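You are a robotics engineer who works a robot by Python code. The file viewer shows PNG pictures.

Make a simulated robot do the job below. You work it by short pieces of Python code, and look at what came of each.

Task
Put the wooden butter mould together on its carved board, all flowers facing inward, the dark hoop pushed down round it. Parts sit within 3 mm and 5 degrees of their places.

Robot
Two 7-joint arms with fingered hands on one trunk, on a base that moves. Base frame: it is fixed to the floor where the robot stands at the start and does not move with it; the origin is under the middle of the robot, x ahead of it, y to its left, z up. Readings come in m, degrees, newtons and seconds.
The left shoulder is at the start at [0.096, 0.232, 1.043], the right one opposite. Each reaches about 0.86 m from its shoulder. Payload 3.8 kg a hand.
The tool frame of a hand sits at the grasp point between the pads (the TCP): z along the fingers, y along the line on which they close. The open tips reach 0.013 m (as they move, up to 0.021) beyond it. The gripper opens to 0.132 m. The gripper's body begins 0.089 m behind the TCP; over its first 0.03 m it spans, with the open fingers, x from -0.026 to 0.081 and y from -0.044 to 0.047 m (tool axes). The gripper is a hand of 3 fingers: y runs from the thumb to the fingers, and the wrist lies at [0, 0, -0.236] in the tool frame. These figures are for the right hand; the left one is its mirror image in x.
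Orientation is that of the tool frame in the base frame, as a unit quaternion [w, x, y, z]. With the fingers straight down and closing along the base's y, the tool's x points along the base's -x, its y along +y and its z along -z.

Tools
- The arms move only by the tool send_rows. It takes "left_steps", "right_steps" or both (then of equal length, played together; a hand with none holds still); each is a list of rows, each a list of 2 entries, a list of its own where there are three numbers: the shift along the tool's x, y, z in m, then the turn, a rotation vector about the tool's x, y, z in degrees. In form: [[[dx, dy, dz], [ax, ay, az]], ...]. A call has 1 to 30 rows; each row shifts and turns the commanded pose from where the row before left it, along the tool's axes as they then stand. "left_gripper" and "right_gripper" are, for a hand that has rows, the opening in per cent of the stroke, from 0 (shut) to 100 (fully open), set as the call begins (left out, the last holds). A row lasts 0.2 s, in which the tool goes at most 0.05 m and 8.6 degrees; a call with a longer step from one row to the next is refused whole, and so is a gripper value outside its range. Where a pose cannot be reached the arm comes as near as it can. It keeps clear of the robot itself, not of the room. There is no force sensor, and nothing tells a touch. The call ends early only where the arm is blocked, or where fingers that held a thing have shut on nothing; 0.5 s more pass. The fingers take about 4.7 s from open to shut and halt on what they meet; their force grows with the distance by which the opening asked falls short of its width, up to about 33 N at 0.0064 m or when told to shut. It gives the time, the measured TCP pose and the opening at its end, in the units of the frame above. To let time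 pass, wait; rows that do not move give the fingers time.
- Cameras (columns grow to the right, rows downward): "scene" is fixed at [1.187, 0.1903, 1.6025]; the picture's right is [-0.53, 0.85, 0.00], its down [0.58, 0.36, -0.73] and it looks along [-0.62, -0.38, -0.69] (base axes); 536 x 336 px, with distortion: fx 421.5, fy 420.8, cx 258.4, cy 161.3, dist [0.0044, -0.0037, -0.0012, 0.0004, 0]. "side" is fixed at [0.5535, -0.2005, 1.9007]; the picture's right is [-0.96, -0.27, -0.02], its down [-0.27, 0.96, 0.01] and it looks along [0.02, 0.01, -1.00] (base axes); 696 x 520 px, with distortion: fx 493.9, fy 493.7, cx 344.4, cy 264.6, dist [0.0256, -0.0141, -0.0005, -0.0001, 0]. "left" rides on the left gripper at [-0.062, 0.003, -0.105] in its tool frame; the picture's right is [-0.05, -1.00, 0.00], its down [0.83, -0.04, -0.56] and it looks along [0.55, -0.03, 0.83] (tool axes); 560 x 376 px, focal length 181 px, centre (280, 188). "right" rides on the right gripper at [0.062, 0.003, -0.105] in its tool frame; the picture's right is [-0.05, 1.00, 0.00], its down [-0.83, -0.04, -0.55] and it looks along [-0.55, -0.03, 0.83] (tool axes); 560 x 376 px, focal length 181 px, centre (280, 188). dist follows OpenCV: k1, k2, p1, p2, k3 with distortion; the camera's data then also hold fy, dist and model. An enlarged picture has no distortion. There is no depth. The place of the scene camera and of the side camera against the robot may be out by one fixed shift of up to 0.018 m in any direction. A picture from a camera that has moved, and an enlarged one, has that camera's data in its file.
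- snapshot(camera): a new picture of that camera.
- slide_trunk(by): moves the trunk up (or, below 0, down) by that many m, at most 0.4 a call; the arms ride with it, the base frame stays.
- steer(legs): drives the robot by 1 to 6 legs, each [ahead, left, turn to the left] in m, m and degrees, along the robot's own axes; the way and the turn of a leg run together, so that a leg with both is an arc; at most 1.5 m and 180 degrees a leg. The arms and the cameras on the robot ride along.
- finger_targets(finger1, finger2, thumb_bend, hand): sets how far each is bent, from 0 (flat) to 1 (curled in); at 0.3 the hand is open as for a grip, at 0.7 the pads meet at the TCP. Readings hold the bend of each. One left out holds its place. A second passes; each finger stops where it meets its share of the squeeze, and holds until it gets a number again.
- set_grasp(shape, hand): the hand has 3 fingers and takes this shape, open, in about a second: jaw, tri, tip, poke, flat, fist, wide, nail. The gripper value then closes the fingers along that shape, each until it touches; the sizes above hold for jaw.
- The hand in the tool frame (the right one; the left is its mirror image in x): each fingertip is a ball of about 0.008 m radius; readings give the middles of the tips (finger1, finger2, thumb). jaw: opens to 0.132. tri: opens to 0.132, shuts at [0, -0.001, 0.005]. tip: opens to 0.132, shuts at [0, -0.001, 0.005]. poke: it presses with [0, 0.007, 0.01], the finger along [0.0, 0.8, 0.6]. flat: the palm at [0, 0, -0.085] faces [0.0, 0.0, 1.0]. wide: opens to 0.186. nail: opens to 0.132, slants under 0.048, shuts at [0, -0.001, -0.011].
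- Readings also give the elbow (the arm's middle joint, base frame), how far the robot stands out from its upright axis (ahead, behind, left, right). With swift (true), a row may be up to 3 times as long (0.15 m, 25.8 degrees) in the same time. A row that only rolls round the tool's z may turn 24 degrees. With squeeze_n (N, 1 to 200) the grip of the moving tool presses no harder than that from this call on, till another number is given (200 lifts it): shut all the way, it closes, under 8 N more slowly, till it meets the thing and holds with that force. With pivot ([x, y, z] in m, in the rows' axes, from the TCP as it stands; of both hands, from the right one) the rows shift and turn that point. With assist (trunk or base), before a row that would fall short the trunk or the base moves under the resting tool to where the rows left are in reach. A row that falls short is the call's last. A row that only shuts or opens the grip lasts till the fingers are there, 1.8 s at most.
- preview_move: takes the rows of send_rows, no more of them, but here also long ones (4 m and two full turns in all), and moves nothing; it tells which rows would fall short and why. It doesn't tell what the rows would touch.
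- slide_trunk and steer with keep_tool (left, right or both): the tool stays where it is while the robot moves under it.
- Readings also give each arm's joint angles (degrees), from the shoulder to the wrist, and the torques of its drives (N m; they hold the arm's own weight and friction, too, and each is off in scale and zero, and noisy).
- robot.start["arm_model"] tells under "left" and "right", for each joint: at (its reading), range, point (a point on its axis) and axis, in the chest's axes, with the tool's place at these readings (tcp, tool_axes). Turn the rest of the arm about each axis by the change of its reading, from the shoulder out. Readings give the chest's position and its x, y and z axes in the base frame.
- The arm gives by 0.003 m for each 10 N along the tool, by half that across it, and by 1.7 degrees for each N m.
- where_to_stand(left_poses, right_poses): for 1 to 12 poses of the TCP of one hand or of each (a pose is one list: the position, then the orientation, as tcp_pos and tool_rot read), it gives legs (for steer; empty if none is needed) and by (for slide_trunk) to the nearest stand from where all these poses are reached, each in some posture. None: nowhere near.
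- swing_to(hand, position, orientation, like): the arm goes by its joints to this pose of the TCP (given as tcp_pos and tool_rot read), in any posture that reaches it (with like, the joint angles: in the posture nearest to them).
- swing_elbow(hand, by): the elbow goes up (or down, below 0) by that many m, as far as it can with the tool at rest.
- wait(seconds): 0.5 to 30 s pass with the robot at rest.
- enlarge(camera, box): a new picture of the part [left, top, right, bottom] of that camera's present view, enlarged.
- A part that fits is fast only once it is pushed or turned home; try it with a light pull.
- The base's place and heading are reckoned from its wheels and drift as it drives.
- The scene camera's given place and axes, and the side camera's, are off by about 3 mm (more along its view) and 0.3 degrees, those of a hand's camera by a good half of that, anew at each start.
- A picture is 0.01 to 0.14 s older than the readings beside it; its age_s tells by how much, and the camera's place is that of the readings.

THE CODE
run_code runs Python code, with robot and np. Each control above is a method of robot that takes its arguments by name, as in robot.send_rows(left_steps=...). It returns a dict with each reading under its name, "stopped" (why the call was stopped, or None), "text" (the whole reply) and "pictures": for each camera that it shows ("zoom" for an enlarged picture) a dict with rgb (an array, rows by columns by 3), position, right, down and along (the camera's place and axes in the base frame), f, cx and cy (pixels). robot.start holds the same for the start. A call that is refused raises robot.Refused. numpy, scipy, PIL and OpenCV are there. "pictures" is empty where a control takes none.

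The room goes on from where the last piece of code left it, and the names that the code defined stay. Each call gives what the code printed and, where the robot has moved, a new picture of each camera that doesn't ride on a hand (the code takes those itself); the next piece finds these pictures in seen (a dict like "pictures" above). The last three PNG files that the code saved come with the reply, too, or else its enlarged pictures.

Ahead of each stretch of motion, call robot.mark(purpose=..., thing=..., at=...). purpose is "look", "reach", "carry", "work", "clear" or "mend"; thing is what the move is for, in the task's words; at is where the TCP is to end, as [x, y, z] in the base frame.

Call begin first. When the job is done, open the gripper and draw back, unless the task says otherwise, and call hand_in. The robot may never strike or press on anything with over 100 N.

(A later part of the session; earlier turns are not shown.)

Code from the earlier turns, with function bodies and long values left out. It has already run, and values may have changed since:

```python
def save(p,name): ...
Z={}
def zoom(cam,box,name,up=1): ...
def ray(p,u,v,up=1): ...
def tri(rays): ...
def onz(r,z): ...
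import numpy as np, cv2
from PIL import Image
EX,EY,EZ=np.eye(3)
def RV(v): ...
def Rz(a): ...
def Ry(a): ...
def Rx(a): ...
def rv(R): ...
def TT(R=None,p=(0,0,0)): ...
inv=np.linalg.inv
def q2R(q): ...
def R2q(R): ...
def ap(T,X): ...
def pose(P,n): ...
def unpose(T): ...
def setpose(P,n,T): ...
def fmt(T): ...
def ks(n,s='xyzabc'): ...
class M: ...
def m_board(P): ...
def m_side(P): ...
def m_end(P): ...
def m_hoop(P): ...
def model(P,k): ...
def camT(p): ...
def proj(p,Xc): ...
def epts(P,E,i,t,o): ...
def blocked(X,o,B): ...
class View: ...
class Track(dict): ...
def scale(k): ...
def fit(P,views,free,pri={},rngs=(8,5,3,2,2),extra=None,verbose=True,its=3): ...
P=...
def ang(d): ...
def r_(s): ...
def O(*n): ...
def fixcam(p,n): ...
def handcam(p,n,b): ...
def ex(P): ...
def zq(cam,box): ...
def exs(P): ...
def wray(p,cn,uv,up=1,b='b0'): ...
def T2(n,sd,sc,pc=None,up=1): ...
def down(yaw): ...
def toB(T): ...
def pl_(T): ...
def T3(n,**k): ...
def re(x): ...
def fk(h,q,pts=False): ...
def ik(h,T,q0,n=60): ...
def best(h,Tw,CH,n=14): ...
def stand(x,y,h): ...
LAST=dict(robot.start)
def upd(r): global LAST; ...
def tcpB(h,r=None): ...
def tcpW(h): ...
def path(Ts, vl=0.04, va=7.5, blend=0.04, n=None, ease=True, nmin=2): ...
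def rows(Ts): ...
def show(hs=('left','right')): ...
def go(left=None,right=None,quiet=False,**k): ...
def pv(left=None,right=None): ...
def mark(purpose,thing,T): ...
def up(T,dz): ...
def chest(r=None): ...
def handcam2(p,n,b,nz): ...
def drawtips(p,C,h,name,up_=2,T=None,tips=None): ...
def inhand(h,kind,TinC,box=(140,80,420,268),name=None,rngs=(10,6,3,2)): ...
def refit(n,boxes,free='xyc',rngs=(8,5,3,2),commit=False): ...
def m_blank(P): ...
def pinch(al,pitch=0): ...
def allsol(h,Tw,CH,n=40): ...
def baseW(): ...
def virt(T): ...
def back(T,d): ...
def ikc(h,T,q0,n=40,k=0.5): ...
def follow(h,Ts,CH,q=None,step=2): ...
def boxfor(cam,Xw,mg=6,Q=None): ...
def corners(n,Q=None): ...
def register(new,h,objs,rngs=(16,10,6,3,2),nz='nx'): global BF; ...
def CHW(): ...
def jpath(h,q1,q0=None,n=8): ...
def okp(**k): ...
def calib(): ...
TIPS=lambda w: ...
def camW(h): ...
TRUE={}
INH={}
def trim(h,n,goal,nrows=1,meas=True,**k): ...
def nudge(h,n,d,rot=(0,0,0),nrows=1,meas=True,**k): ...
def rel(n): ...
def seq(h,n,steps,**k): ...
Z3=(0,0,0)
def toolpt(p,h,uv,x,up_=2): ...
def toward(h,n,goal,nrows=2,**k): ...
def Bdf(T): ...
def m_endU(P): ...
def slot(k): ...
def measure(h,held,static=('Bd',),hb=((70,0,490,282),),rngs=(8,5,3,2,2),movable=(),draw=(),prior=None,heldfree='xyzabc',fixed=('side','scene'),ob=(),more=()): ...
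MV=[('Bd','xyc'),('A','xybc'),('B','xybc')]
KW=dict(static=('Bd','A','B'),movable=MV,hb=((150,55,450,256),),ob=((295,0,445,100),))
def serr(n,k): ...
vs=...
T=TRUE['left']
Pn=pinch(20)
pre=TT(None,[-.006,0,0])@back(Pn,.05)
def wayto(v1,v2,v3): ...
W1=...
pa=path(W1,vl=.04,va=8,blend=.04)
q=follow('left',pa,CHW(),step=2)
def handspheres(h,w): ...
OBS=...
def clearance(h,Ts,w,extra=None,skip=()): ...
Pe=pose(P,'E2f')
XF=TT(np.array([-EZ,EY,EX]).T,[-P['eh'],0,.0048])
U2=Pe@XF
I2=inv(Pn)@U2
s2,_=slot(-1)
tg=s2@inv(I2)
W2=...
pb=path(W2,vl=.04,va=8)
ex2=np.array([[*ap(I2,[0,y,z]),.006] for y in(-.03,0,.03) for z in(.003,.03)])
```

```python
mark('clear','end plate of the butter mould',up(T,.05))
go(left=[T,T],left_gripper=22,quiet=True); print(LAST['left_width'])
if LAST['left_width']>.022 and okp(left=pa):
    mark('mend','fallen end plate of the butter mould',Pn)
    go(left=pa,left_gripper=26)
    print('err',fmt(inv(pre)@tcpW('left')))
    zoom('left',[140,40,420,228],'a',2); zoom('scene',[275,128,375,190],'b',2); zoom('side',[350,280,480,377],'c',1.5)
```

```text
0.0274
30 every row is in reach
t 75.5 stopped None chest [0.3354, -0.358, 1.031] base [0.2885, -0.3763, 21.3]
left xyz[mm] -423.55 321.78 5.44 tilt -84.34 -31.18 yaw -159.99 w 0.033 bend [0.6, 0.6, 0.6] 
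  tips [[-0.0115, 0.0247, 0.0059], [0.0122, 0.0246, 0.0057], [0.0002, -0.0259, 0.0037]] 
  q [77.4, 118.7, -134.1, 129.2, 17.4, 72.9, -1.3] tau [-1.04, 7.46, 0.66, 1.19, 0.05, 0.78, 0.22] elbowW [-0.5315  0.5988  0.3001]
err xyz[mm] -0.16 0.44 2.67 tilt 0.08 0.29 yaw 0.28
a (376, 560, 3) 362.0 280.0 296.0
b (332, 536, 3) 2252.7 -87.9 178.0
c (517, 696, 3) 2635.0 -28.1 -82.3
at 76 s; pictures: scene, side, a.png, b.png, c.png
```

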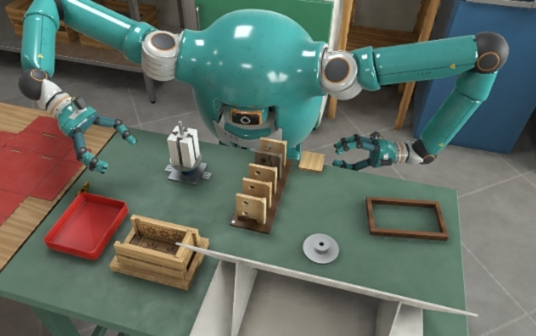

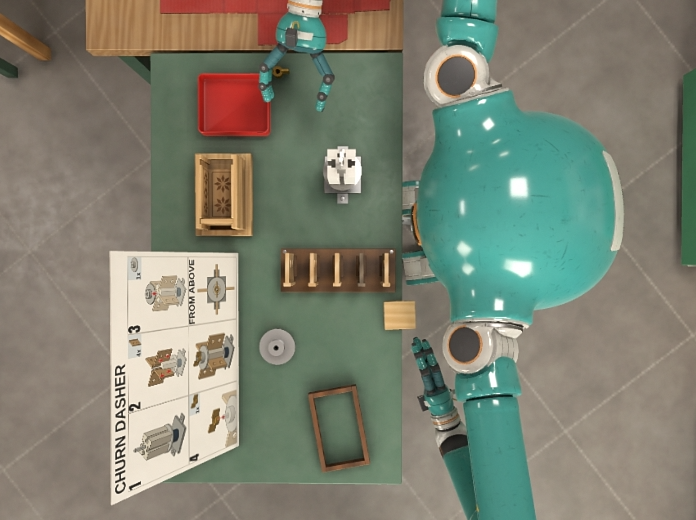

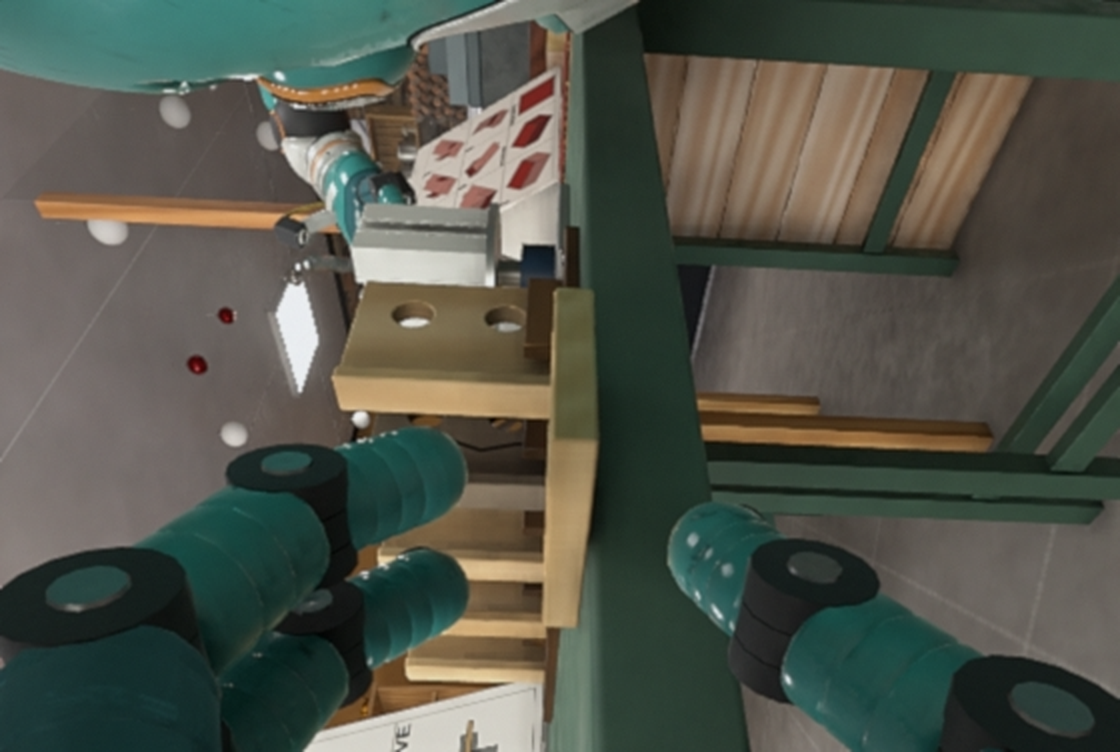

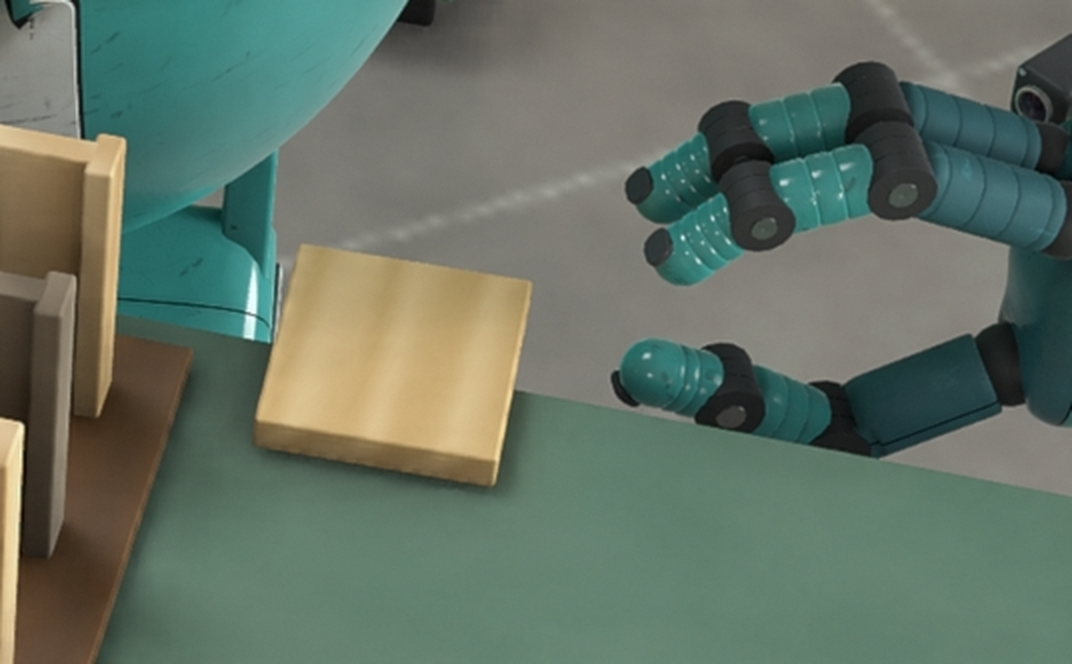

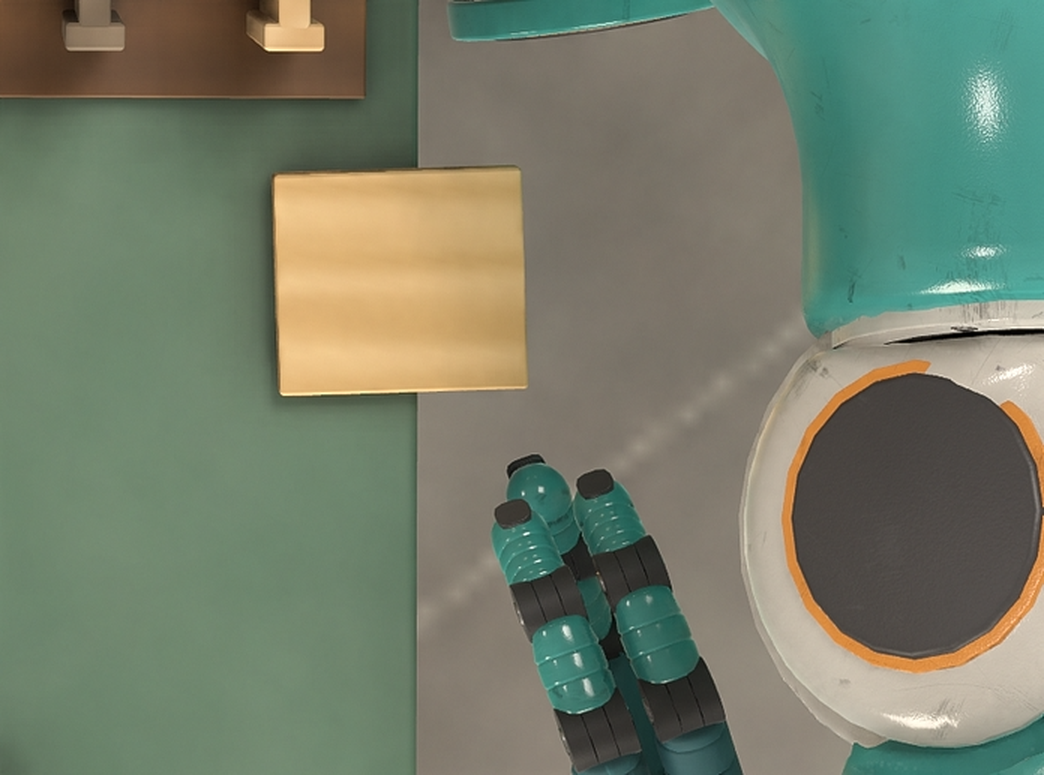

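```python
vs=measure('left','E2f',static=(),heldfree='xyc',hb=((200,90,360,198),))
th_,e=tri([wray(Z['c'],'sd',(539,493),1.5),wray(Z['b'],'sc',(653,373),2)]); print('thumb seen',th_,e,'model',ap(TRUE['left'],TIPS(.033)[2]))
print(fmt(inv(pre)@TRUE['left']))
drawtips(Z['c'],fixcam(Z['c'],'sd')(P),'left','a.png',1.5,T=TRUE['left'],tips=TIPS(.033)); drawtips(Z['b'],fixcam(Z['b'],'sc')(P),'left','b.png',2,T=TRUE['left'],tips=TIPS(.033))
vs=measure(None,'U1',static=('Bd','A','B'),movable=MV,draw=('sc',)); rel('U1'); rel('A'); rel('B'); print(fmt(slot(-1)[0]),slot(-1)[1])
```

```text
sd n=146 med=0.35 | sc n=95 med=0.25 | left n=75 med=0.99
E2f xyz[mm] -382.28 256.51 0.00 tilt 0.00 0.00 yaw 92.28  sd [0.08, 0.08, 0.18]
tool true-read xyz[mm] -1.25 1.15 -1.16 tilt -0.09 0.04 yaw -0.03
in hand [17.248  -6.6797 76.6933] [-76.7233  55.9455  55.6288]
thumb seen [-0.4242  0.3185 -0.0213] [np.float64(8.479001313499744e-05), np.float64(8.479001313500809e-05)] model [-0.4236  0.3187 -0.0187]
xyz[mm] -1.43 1.58 1.52 tilt -0.02 0.33 yaw 0.25
sd n=1001 med=0.33 | sd n=1431 med=0.29 | sc n=802 med=0.25 | sc n=956 med=0.18
U1 xyz[mm] -1.70 59.92 10.91 tilt 0.58 0.80 yaw -89.39  sd [0.7, 0.49, 0.3, 0.5, 0.77, 0.24]
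Bd xyz[mm] -0.56 -1.07 0.00 tilt 0.00 0.00 yaw 0.51  sd 
A xyz[mm] -30.50 -0.96 12.08 tilt 0.00 -0.07 yaw 0.46  sd 
B xyz[mm] 29.92 -0.45 12.05 tilt -0.08 -0.16 yaw -179.83  sd 
rel U1 xyz[mm] -0.60 61.00 10.91 tilt 0.59 0.79 yaw -89.90
rel A xyz[mm] -29.94 0.37 12.08 tilt -0.00 -0.07 yaw -0.05
rel B xyz[mm] 30.49 0.35 12.05 tilt -0.08 -0.16 yaw 179.66
xyz[mm] -0.09 -60.67 12.00 tilt 0.00 0.00 yaw 90.54 0.06794494804526084
at 76 s; pictures: a.png, b.png, m_sc.png
```

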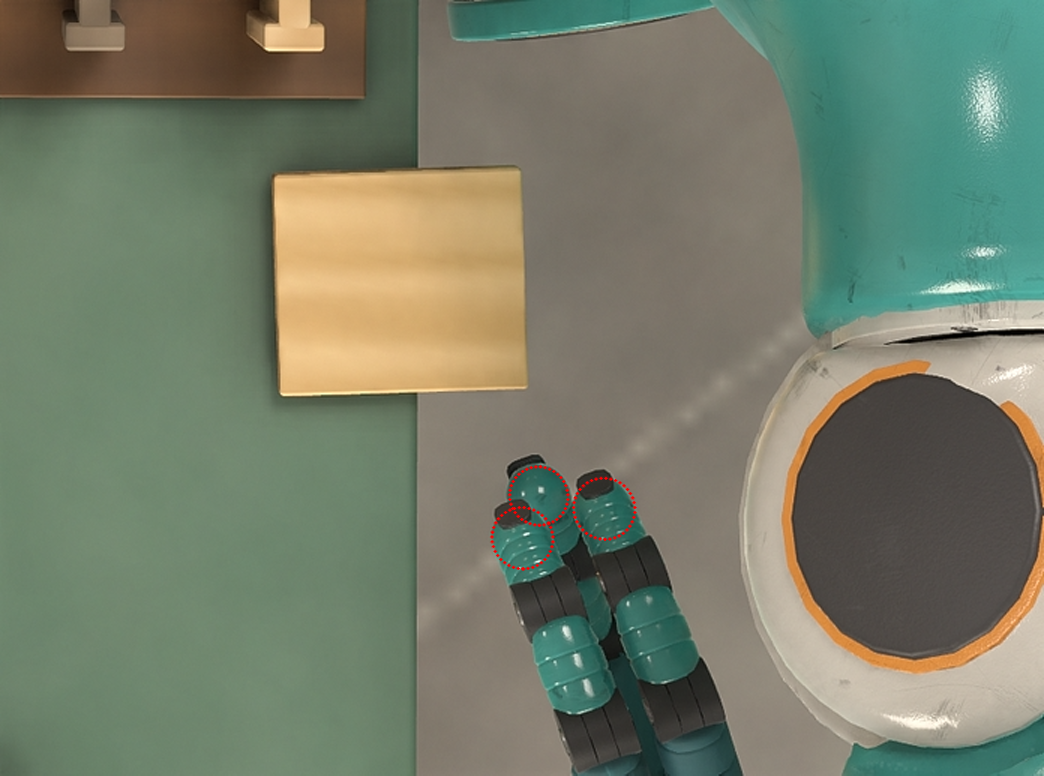

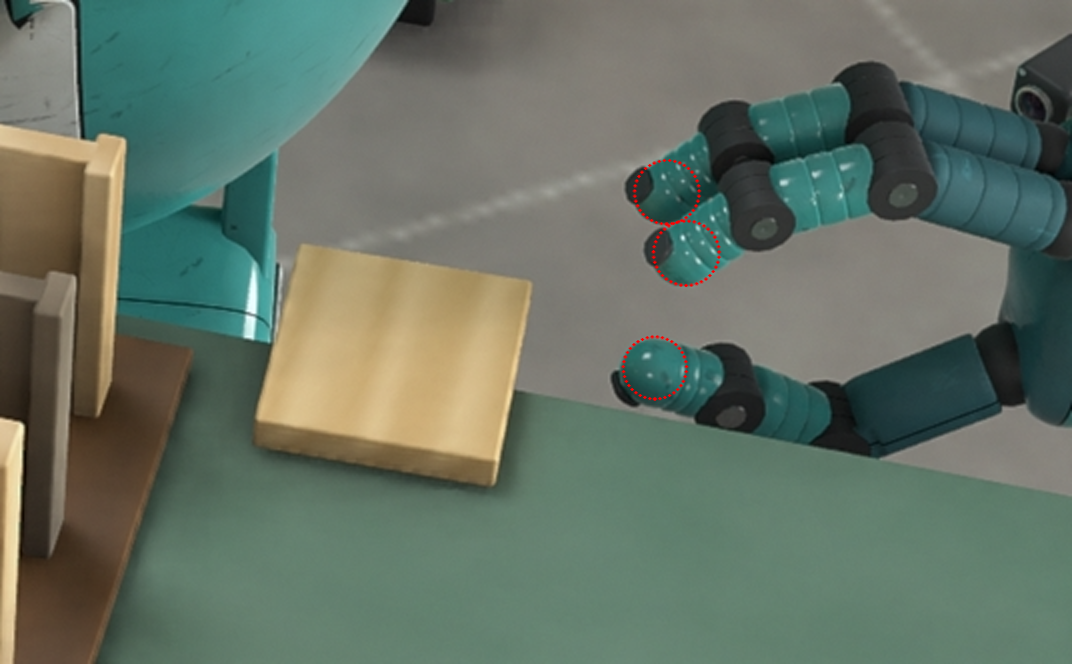

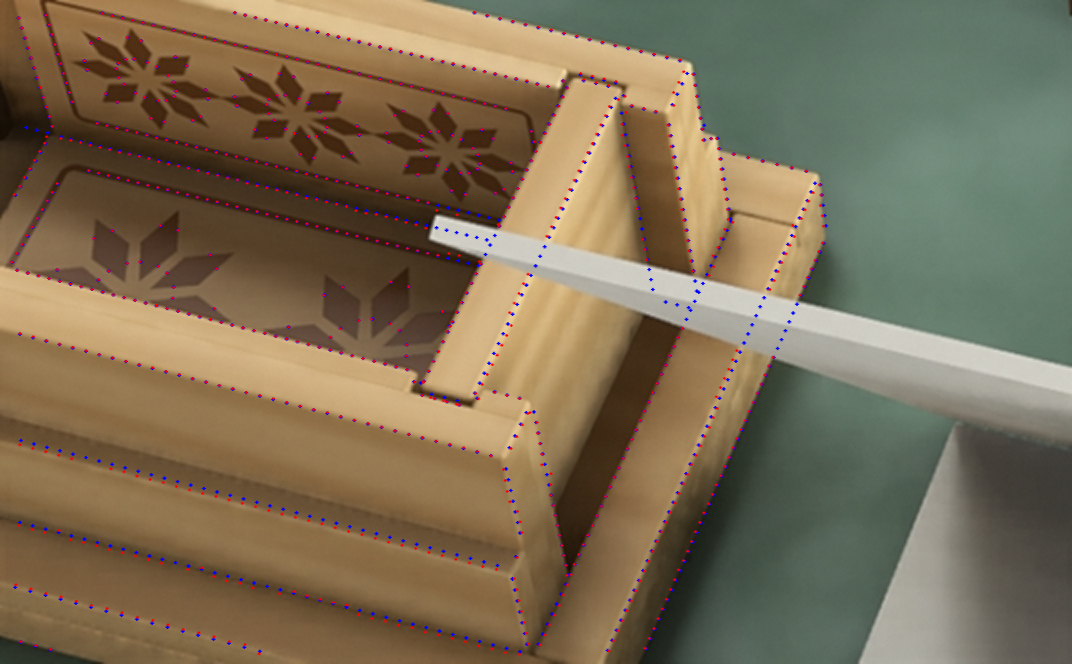

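```python
setpose(P,'U1',TT(None,[0,.0003,0])@slot(1)[0])
Pn2=TT(None,[.0008,0,.0012])@Pn
pa=path([TRUE['left'],Pn2],n=5)
if okp(left=pa):
    go(left=pa)
    vs=measure('left','E2f',static=(),heldfree='xyc',hb=((200,110,360,218),))
    print('err',fmt(inv(Pn2)@TRUE['left']))
    for t in TIPS(.006): print('tip in plate frame',ap(inv(pose(P,'E2f'))@TRUE['left'],t))
    drawtips(vs[0].p,vs[0].cam(P),'left','a.png',1.5,T=TRUE['left'],tips=TIPS(.033)); drawtips(vs[-1].p,vs[-1].cam(P),'left','b.png',2,T=TRUE['left'],tips=TIPS(.033))
```

```text
5 every row is in reach
t 76.8 stopped None chest [0.3354, -0.358, 1.0313] base [0.2885, -0.3763, 21.3]
left xyz[mm] -398.84 280.02 3.94 tilt -84.50 -30.09 yaw -160.24 w 0.033 bend [0.6, 0.6, 0.6] 
  tips [[-0.0115, 0.0247, 0.0059], [0.0122, 0.0246, 0.0057], [0.0002, -0.0259, 0.0037]] 
  q [71.7, 114.1, -124.7, 135.9, 23.1, 63.5, -3.7] tau [-0.05, 8.25, 0.67, 2.52, 0.06, 0.79, 0.15] elbowW [-0.5068  0.6039  0.2826]
sd n=125 med=1.01 | sc n=87 med=0.36 | left n=51 med=1.20
E2f xyz[mm] -382.35 256.94 0.00 tilt 0.00 0.00 yaw 92.13  sd [0.08, 0.1, 0.22]
tool true-read xyz[mm] -0.90 0.95 -1.16 tilt -0.24 0.05 yaw -0.03
in hand [ 8.6829 -4.8315 28.4413] [-76.8598  56.1461  56.3311]
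err xyz[mm] 1.49 -1.31 -3.12 tilt 0.07 -0.35 yaw -0.19
tip in plate frame [0.0232 0.0043 0.0162]
tip in plate frame [0.0163 0.0262 0.0162]
tip in plate frame [ 0.0207  0.0157 -0.0069]
at 77 s; pictures: scene, side, a.png, b.png
```

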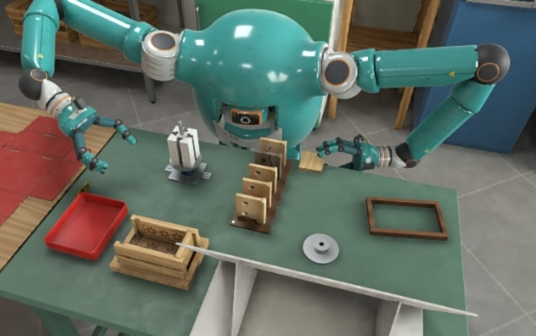

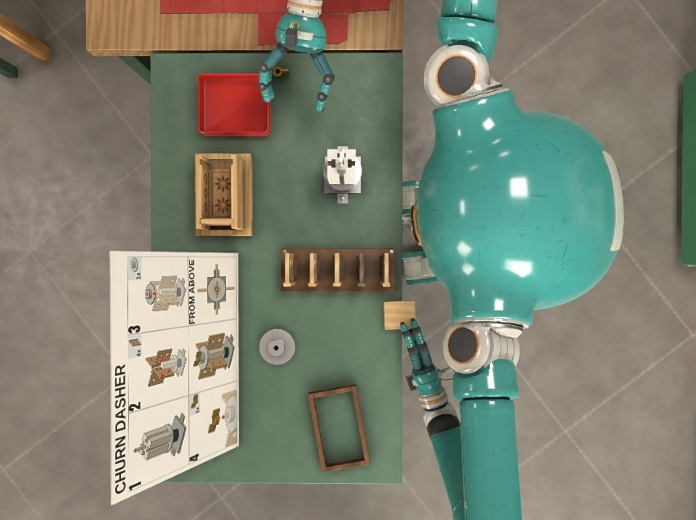

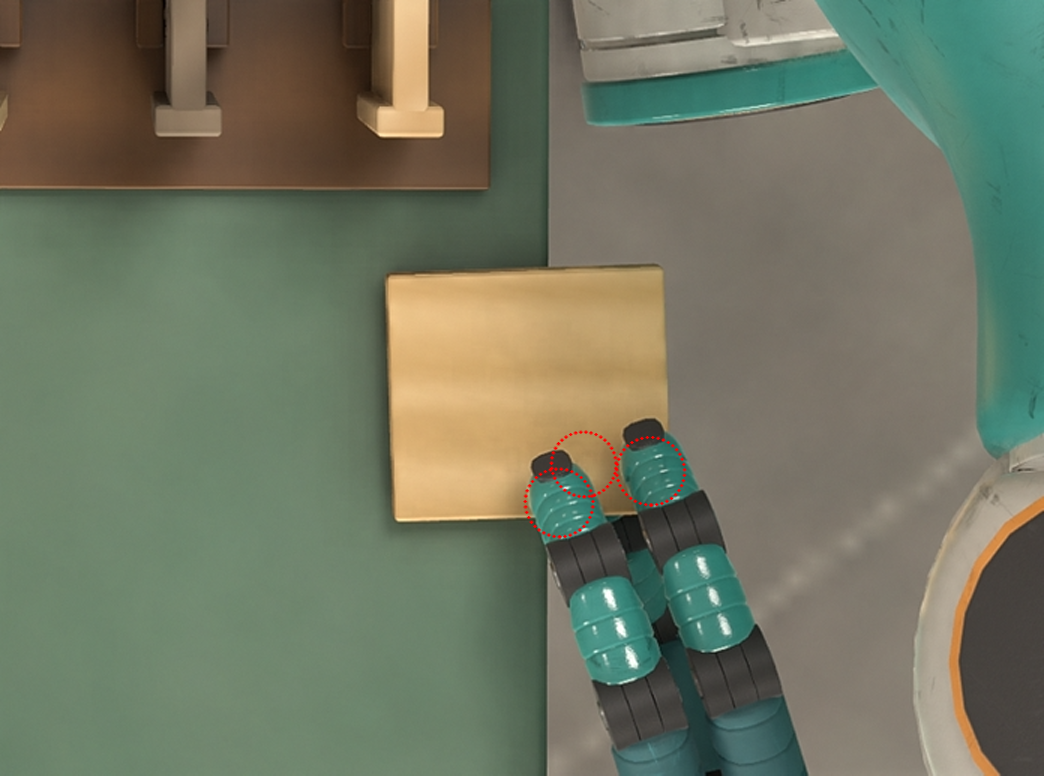

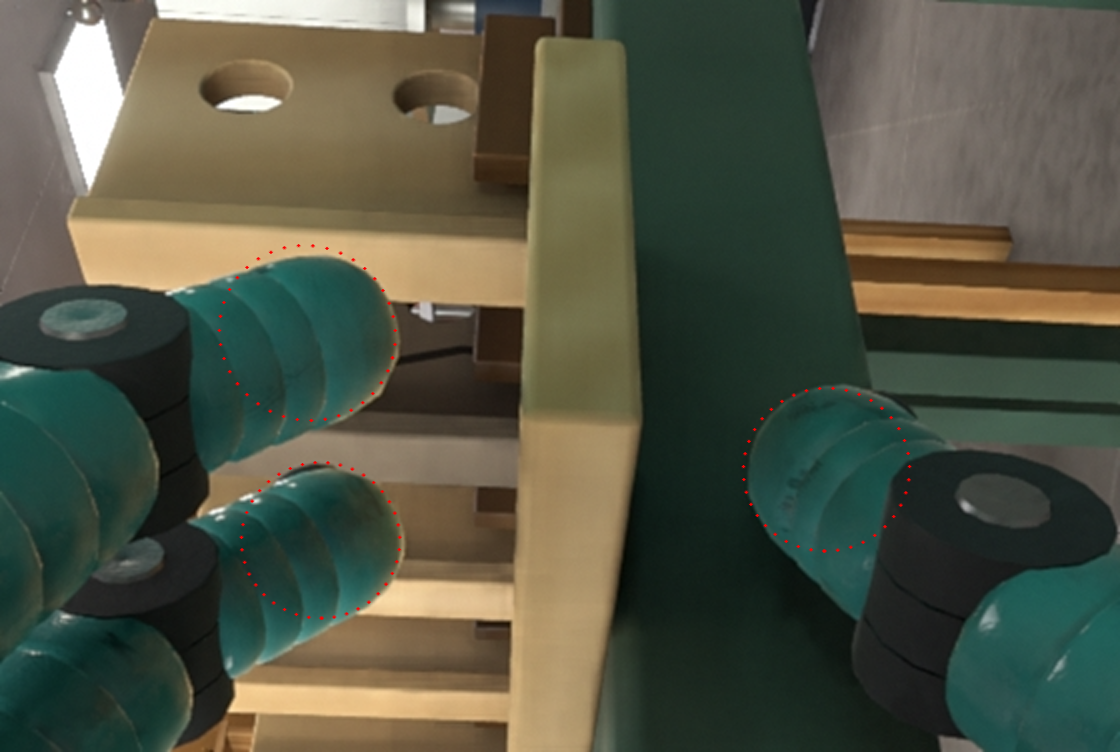

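```python
T=TRUE['left']; t2=TT(None,[0,-.002,.0003])@T
go(left=[T,t2,t2,t2,t2],left_gripper=0,squeeze_n=12)
vs=measure('left','E2f',static=(),hb=((200,110,360,218),))
for t in LAST['left_fingertips']: print('tip in plate frame',ap(inv(pose(P,'E2f'))@TRUE['left'],t))
Image.fromarray(vs[0].p['rgb']).save('a.png'); Image.fromarray(vs[-1].p['rgb']).save('b.png')
T=TRUE['left']; I2=inv(T)@pose(P,'E2f')@XF; s2,_=slot(-1); tg=s2@inv(I2)
W2=[T,TT(None,[0,.012,.03])@T,TT(Rz(12)@Rx(-84)@down(270),[-.375,.325,.10]),TT(Rx(-50)@down(270)@Ry(-12),[-.21,.21,.18]),TT(None,[-.03,.03,.1])@tg,up(tg,.085),up(tg,.069)]
pb=path(W2,vl=.035,va=7); okp(left=pb); okp(left=pb+[up(tg,.022),up(tg,.022)@TT(Rz(-4))])
ex2=np.array([[*ap(I2,[0,y,z]),.006] for y in(-.03,0,.03) for z in(.003,.03)]); clearance('left',pb[1:],.008,ex2,skip=('plate',))
Xr=handspheres('right',.082); Xr=np.c_[ap(tcpW('right'),Xr[:,:3]),Xr[:,3]]; Xl=handspheres('left',.03)
print('to right hand',min((np.linalg.norm(ap(t,Xl[:,:3])[:,None]-Xr[None,:,:3],axis=2)-Xl[:,3:4]-Xr[None,:,3]).min() for t in pb+[up(tg,.022)]))
```

```text
t 78.1 stopped None chest [0.3353, -0.358, 1.0313] base [0.2885, -0.3763, 21.3]
left xyz[mm] -400.22 276.98 3.54 tilt -84.35 -30.20 yaw -160.09 w 0.0024 bend [0.68, 0.68, 0.69] 
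  tips [[-0.0121, 0.0111, 0.0061], [0.012, 0.0111, 0.006], [-0.0003, -0.0132, 0.005]] 
  q [71.7, 114.2, -124.7, 136.4, 23.2, 63.1, -3.9] tau [-0.55, 8.26, 0.61, 2.21, 0.06, 0.79, 0.19] elbowW [-0.5068  0.6039  0.2826]
sd n=122 med=0.80 | sc n=82 med=0.35 | left n=40 med=0.55
E2f xyz[mm] -381.99 256.33 0.04 tilt 0.13 -0.28 yaw 92.26  sd [0.11, 0.11, 0.19, 0.45, 0.27, 0.23]
tool true-read xyz[mm] 0.93 2.52 -1.38 tilt -0.23 0.07 yaw 0.15
in hand [ 9.2307 -5.9351 26.991 ] [-77.0335  56.0932  56.4323]
tip in plate frame [0.0135 0.0265 0.0172]
tip in plate frame [0.0208 0.0036 0.0171]
tip in plate frame [ 0.0181  0.0158 -0.0071]
21 every row is in reach
23 every row is in reach
{'table': (6, 0), 'rack': (23, 6), 'rackbase': (27, 0), 'sideA': (6, 20), 'sideB': (6, 20)}
to right hand 0.07674922785484253
at 78 s; pictures: scene, side, a.png, b.png
```

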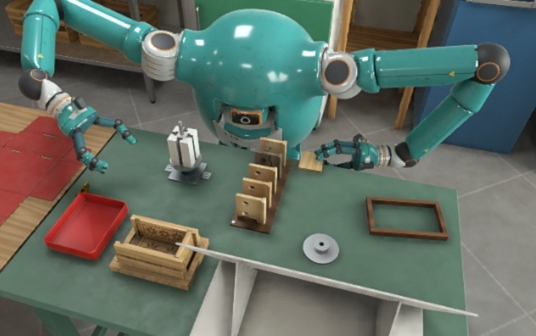

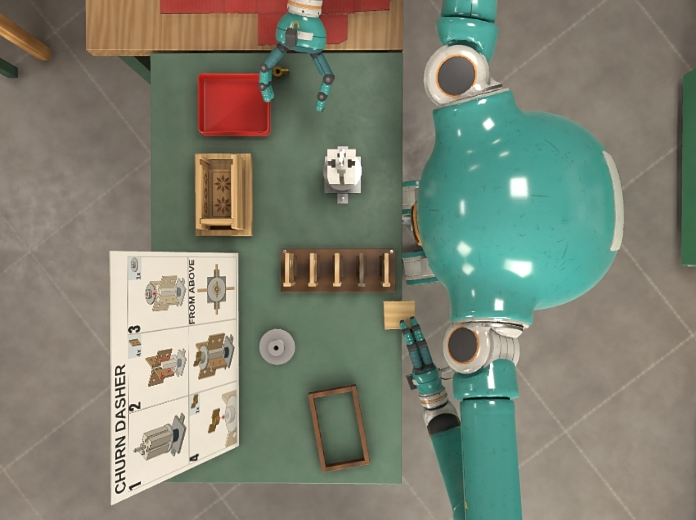

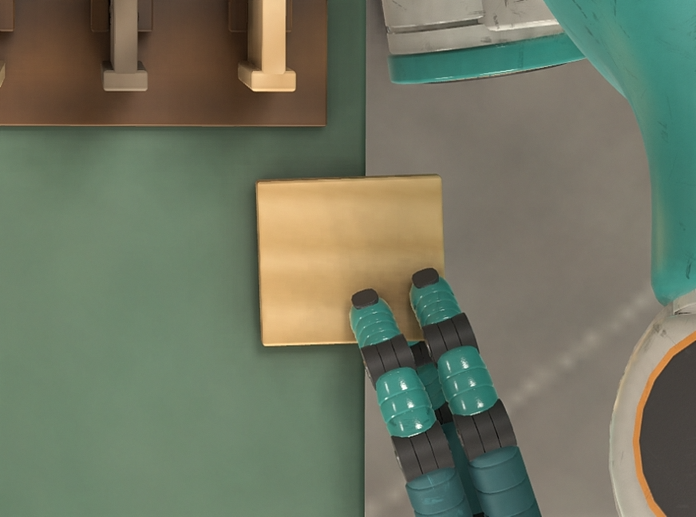

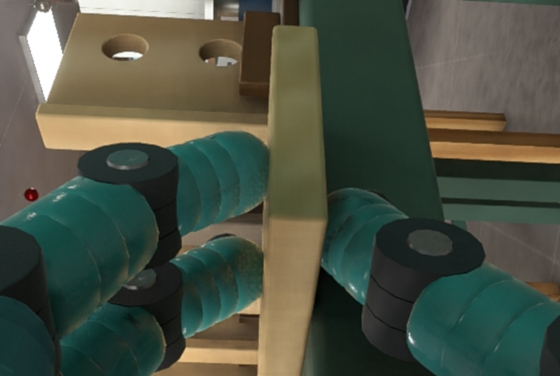

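```python
mark('carry','fallen end plate of the butter mould',tg)
I0=INH['left'].copy()
vs=seq('left','E2f',[((0,1,5),Z3),((0,2,7),Z3)],static=(),hb=((200,110,360,218),))
d=unpose(inv(I0)@INH['left']); print(d)
if abs(P['E2f.a'])<4 and abs(P['E2f.b'])<4 and P['E2f.z']>.007:
    T=TRUE['left']; I2=inv(T)@pose(P,'E2f')@XF; tg=s2@inv(I2)
    W2=[T,TT(None,[0,.012,.025])@T,TT(Rz(12)@Rx(-84)@down(270),[-.375,.328,.105]),TT(Rx(-50)@down(270)@Ry(-12),[-.21,.21,.185]),TT(None,[-.03,.03,.1])@tg,up(tg,.087),up(tg,.071)]
    pb=path(W2,vl=.035,va=7)
    if okp(left=pb):
        go(left=pb)
        setpose(P,'U2',tcpW('left')@TT(None,[.0005,.0006,-.0013])@I2)
        zoom('right',[300,10,460,117],'a',2); zoom('left',[110,50,410,251],'b',2); zoom('scene',[85,185,195,254],'c',2)
```

```text
tau [-1.06, 7.39, 0.93, 2.06, 0.11, 1.0, 0.16] w 0.0062 t 78.9
sd n=111 med=0.37 | sc n=95 med=0.25 | left n=57 med=0.16
E2f xyz[mm] -382.88 259.36 10.09 tilt 2.19 0.96 yaw 92.02  sd [0.1, 0.08, 0.18, 0.26, 0.23, 0.19]
tool true-read xyz[mm] -1.70 1.36 -1.71 tilt -0.04 0.13 yaw 0.11
in hand [11.2943 -6.2466 24.8994] [-75.0786  54.8045  56.6892]
rel E2f xyz[mm] -380.00 263.79 10.09 tilt 2.20 0.94 yaw 91.51
tool err xyz[mm] -2.13 -2.67 -1.55 tilt 0.17 0.11 yaw 0.05
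[ 0.0026 -0.0013 -0.0003  1.0605 -1.9445 -0.2989]
21 every row is in reach
t 83.5 stopped None chest [0.3351, -0.3587, 1.033] base [0.2885, -0.3763, 21.3]
left xyz[mm] -16.84 -60.04 132.44 tilt -2.17 -17.81 yaw 179.82 w 0.0062 bend [0.69, 0.69, 0.68] 
  tips [[-0.0115, 0.0098, 0.0049], [0.0121, 0.0102, 0.0056], [-0.0005, -0.0124, 0.004]] 
  q [138.3, 19.0, -75.0, 67.7, -91.1, 89.5, 163.6] tau [15.32, 5.76, 5.76, -1.62, -0.24, -0.27, 0.23] elbowW [-0.1923  0.2254  0.3188]
a (376, 560, 3) 633.5 -70.0 623.8
b (376, 560, 3) 337.8 317.3 258.0
c (332, 536, 3) 2020.8 835.7 -113.9
at 84 s; pictures: scene, side, a.png, b.png, c.png
```

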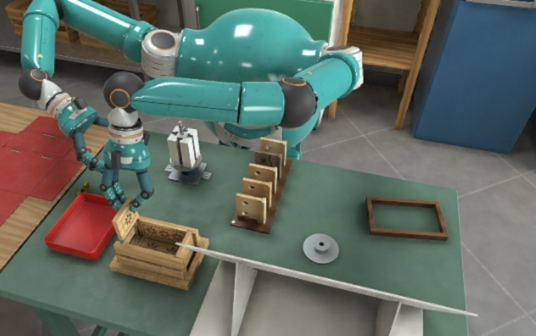

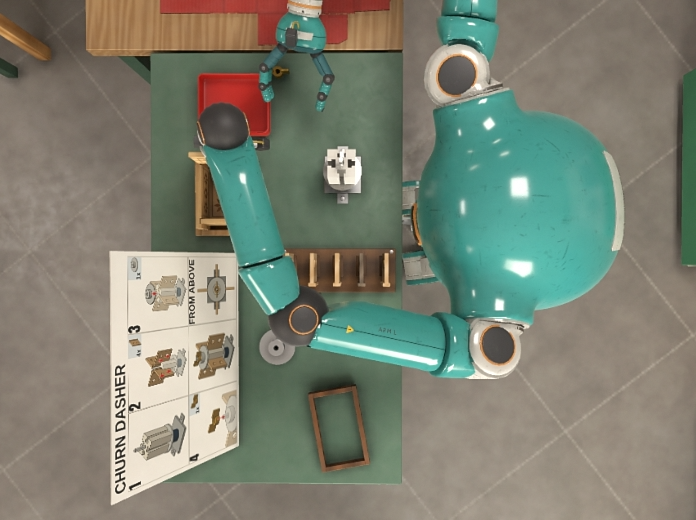

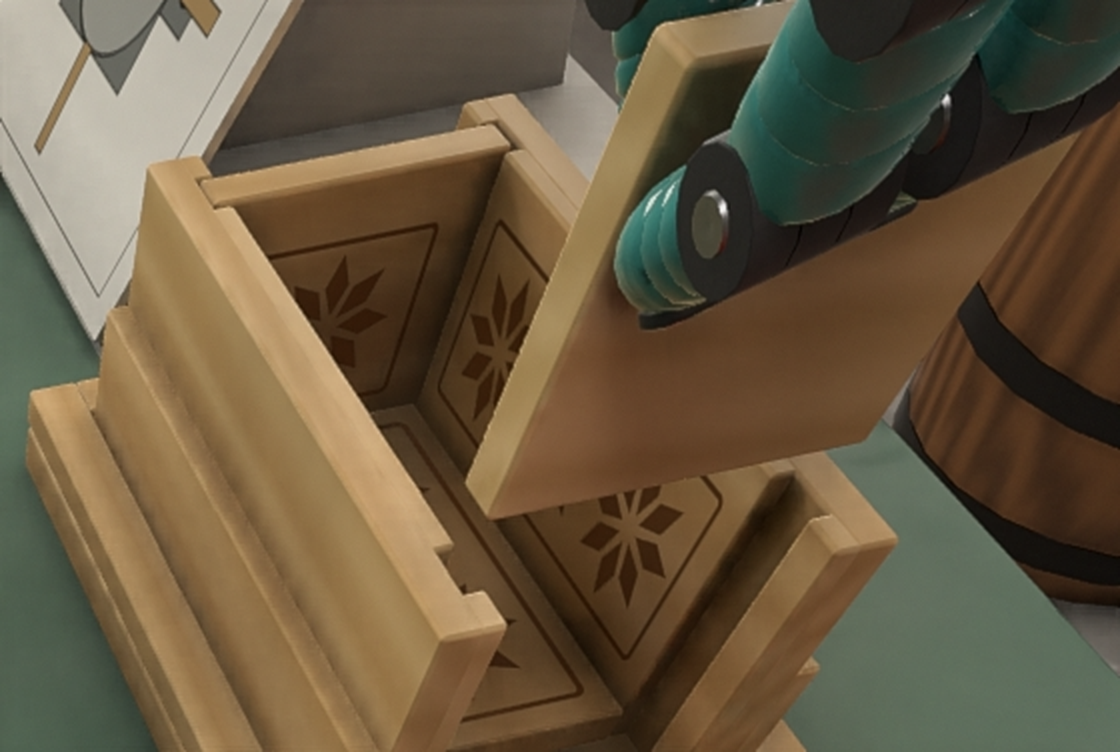

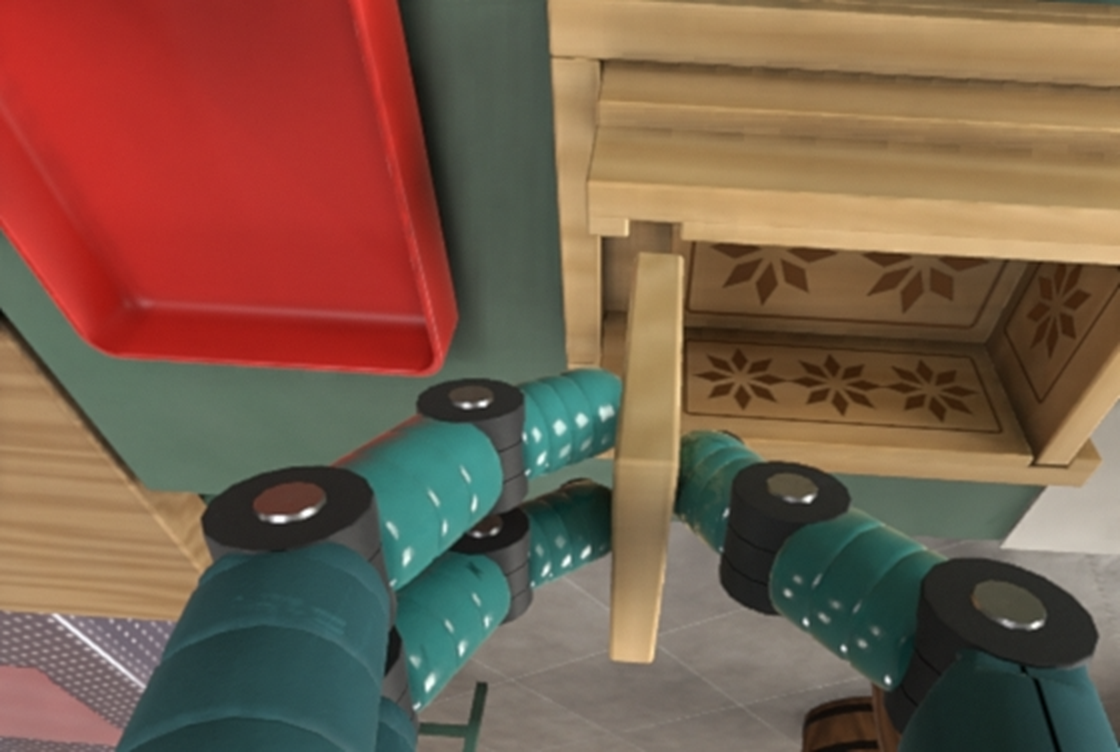

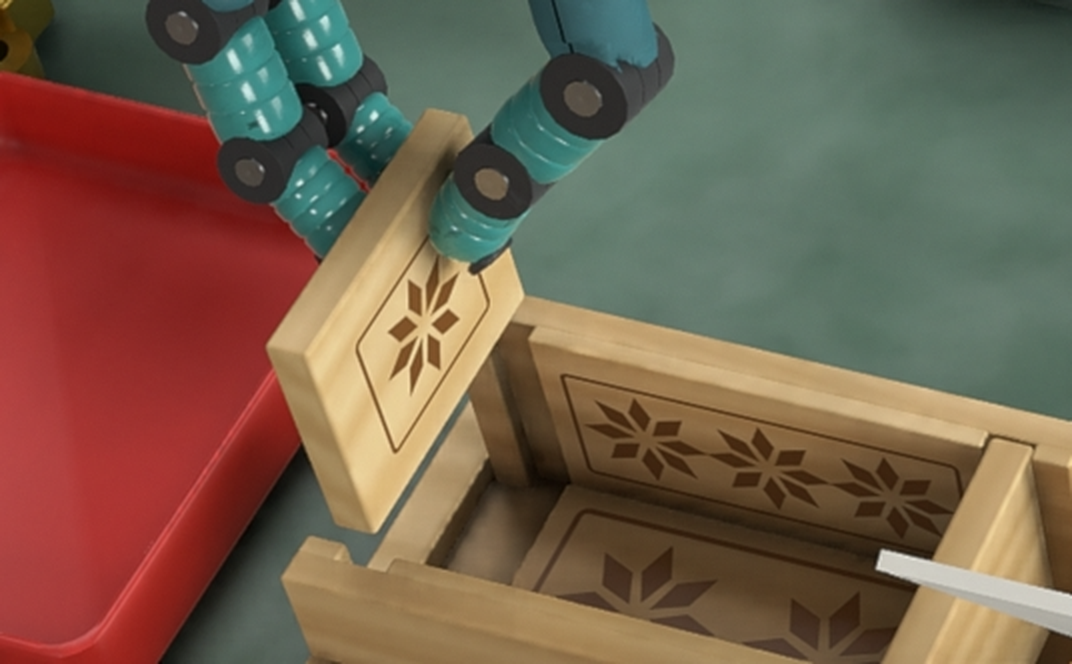

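```python
KW=dict(static=('Bd','A','B','U1'),movable=MV,hb=((200,30,490,225),),ob=((295,5,475,126),))
vs=measure('left','U2',draw=('sc','right','left'),rngs=(12,8,5,3,2,2),**KW); serr('U2',-1)
```

```text
sd n=347 med=0.29 | sd n=716 med=0.32 | sc n=608 med=0.16 | sc n=1092 med=0.20 | right n=933 med=0.37 | left n=1015 med=0.32
U2 xyz[mm] -0.17 -59.48 82.98 tilt 0.81 0.02 yaw 90.13  sd [0.11, 0.07, 0.09, 0.1, 0.16, 0.1]
Bd xyz[mm] -0.53 -1.04 0.00 tilt 0.00 0.00 yaw 0.53  sd 
A xyz[mm] -30.52 -0.92 12.08 tilt 0.00 -0.05 yaw 0.52  sd 
B xyz[mm] 29.90 -0.49 12.05 tilt -0.08 -0.13 yaw -179.81  sd 
tool true-read xyz[mm] -1.49 1.37 -1.33 tilt 0.26 -0.05 yaw -0.00
in hand [ 2.2693 -3.6341 53.4745] [-116.3887  116.6856  -15.4686]
slot err xyz[mm] -0.14 1.20 70.98 tilt 0.81 0.02 yaw -0.34 gap 67.90
at 84 s; pictures: m_sc.png, m_right.png, m_left.png
```

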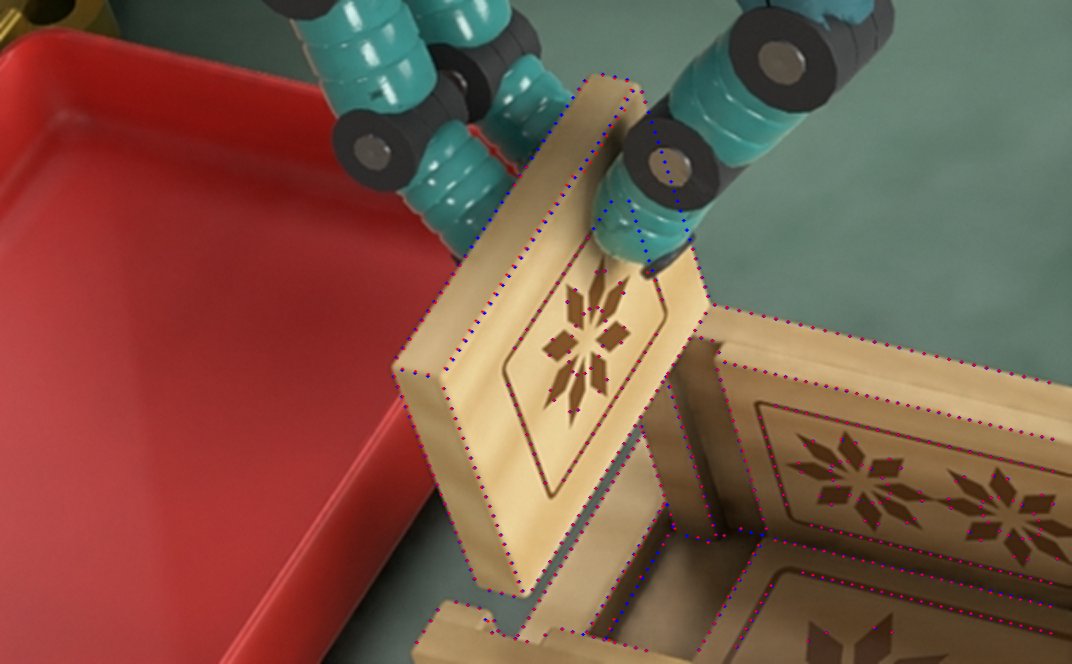

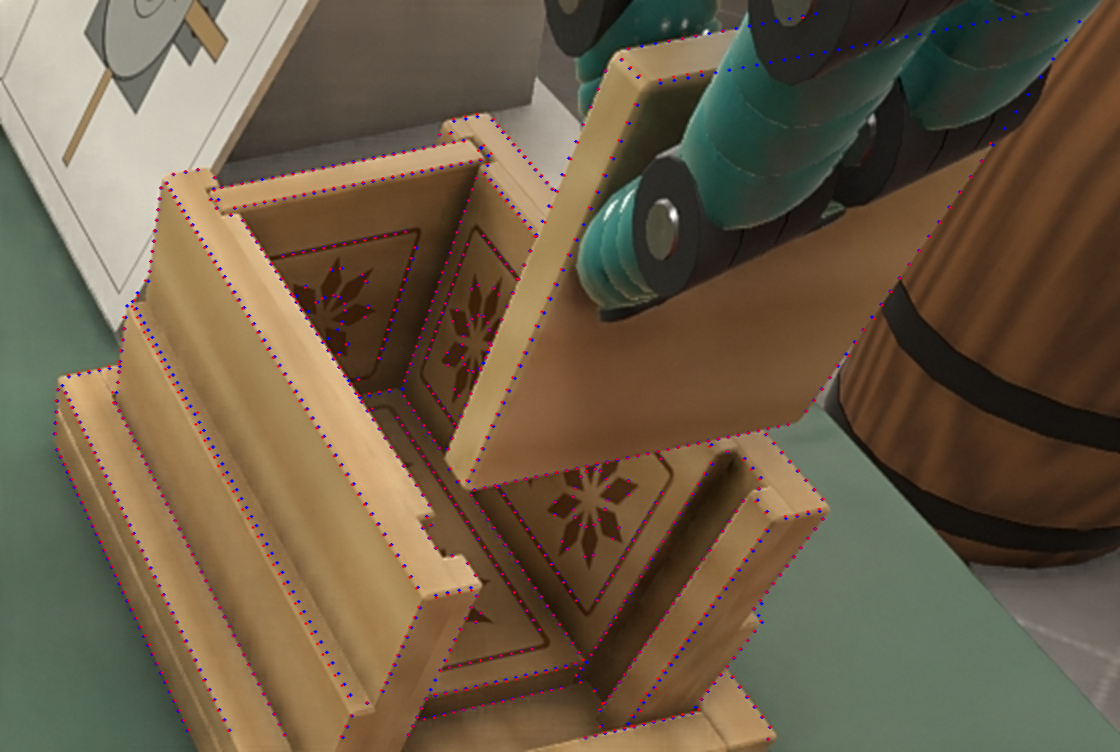

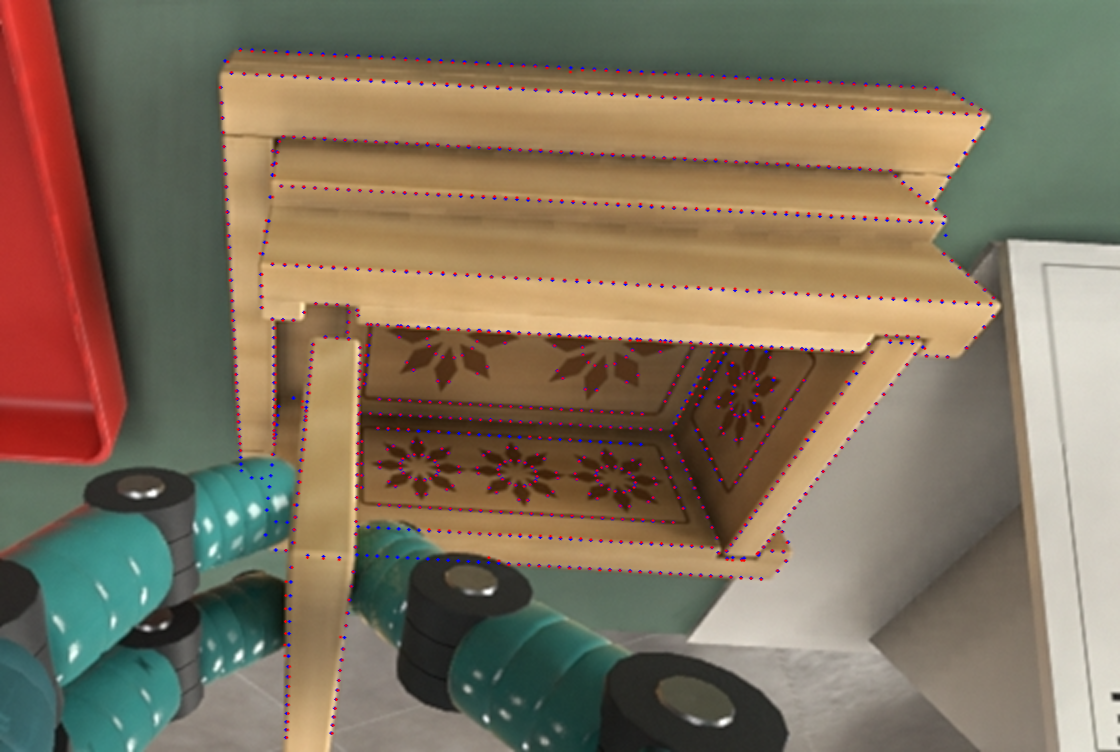

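```python
sl,_=slot(-1)
vs=toward('left','U2',up(sl,.0618),**KW); serr('U2',-1)
Image.fromarray(vs[-1].p['rgb']).save('a.png'); Image.fromarray(vs[-2].p['rgb']).save('b.png')
```

```text
tau [15.24, 4.57, 5.71, -1.99, -0.23, -0.31, 0.15] w 0.0061 t 84.3
sd n=317 med=0.26 | sd n=707 med=0.34 | sc n=626 med=0.19 | sc n=1072 med=0.22 | right n=898 med=0.39 | left n=997 med=0.32
U2 xyz[mm] 0.81 -60.27 76.06 tilt -0.59 -0.79 yaw 90.88  sd [0.12, 0.07, 0.1, 0.1, 0.17, 0.1]
Bd xyz[mm] -0.52 -1.05 0.00 tilt 0.00 0.00 yaw 0.55  sd 
A xyz[mm] -30.50 -0.92 12.08 tilt 0.00 -0.03 yaw 0.53  sd 
B xyz[mm] 29.91 -0.47 12.05 tilt -0.08 -0.13 yaw -179.79  sd 
tool true-read xyz[mm] -0.63 0.21 -2.18 tilt 0.07 -0.02 yaw 0.11
in hand [ 2.6122 -3.4368 53.4011] [-116.5871  117.4174  -15.3499]
rel U2 xyz[mm] 0.76 -59.24 76.06 tilt -0.60 -0.79 yaw 90.33
tool err xyz[mm] 0.32 0.70 1.99 tilt -0.19 -0.25 yaw 0.20
slot err xyz[mm] 0.80 0.39 64.06 tilt -0.59 -0.79 yaw 0.40 gap 67.88
at 84 s; pictures: scene, side, a.png, b.png
```

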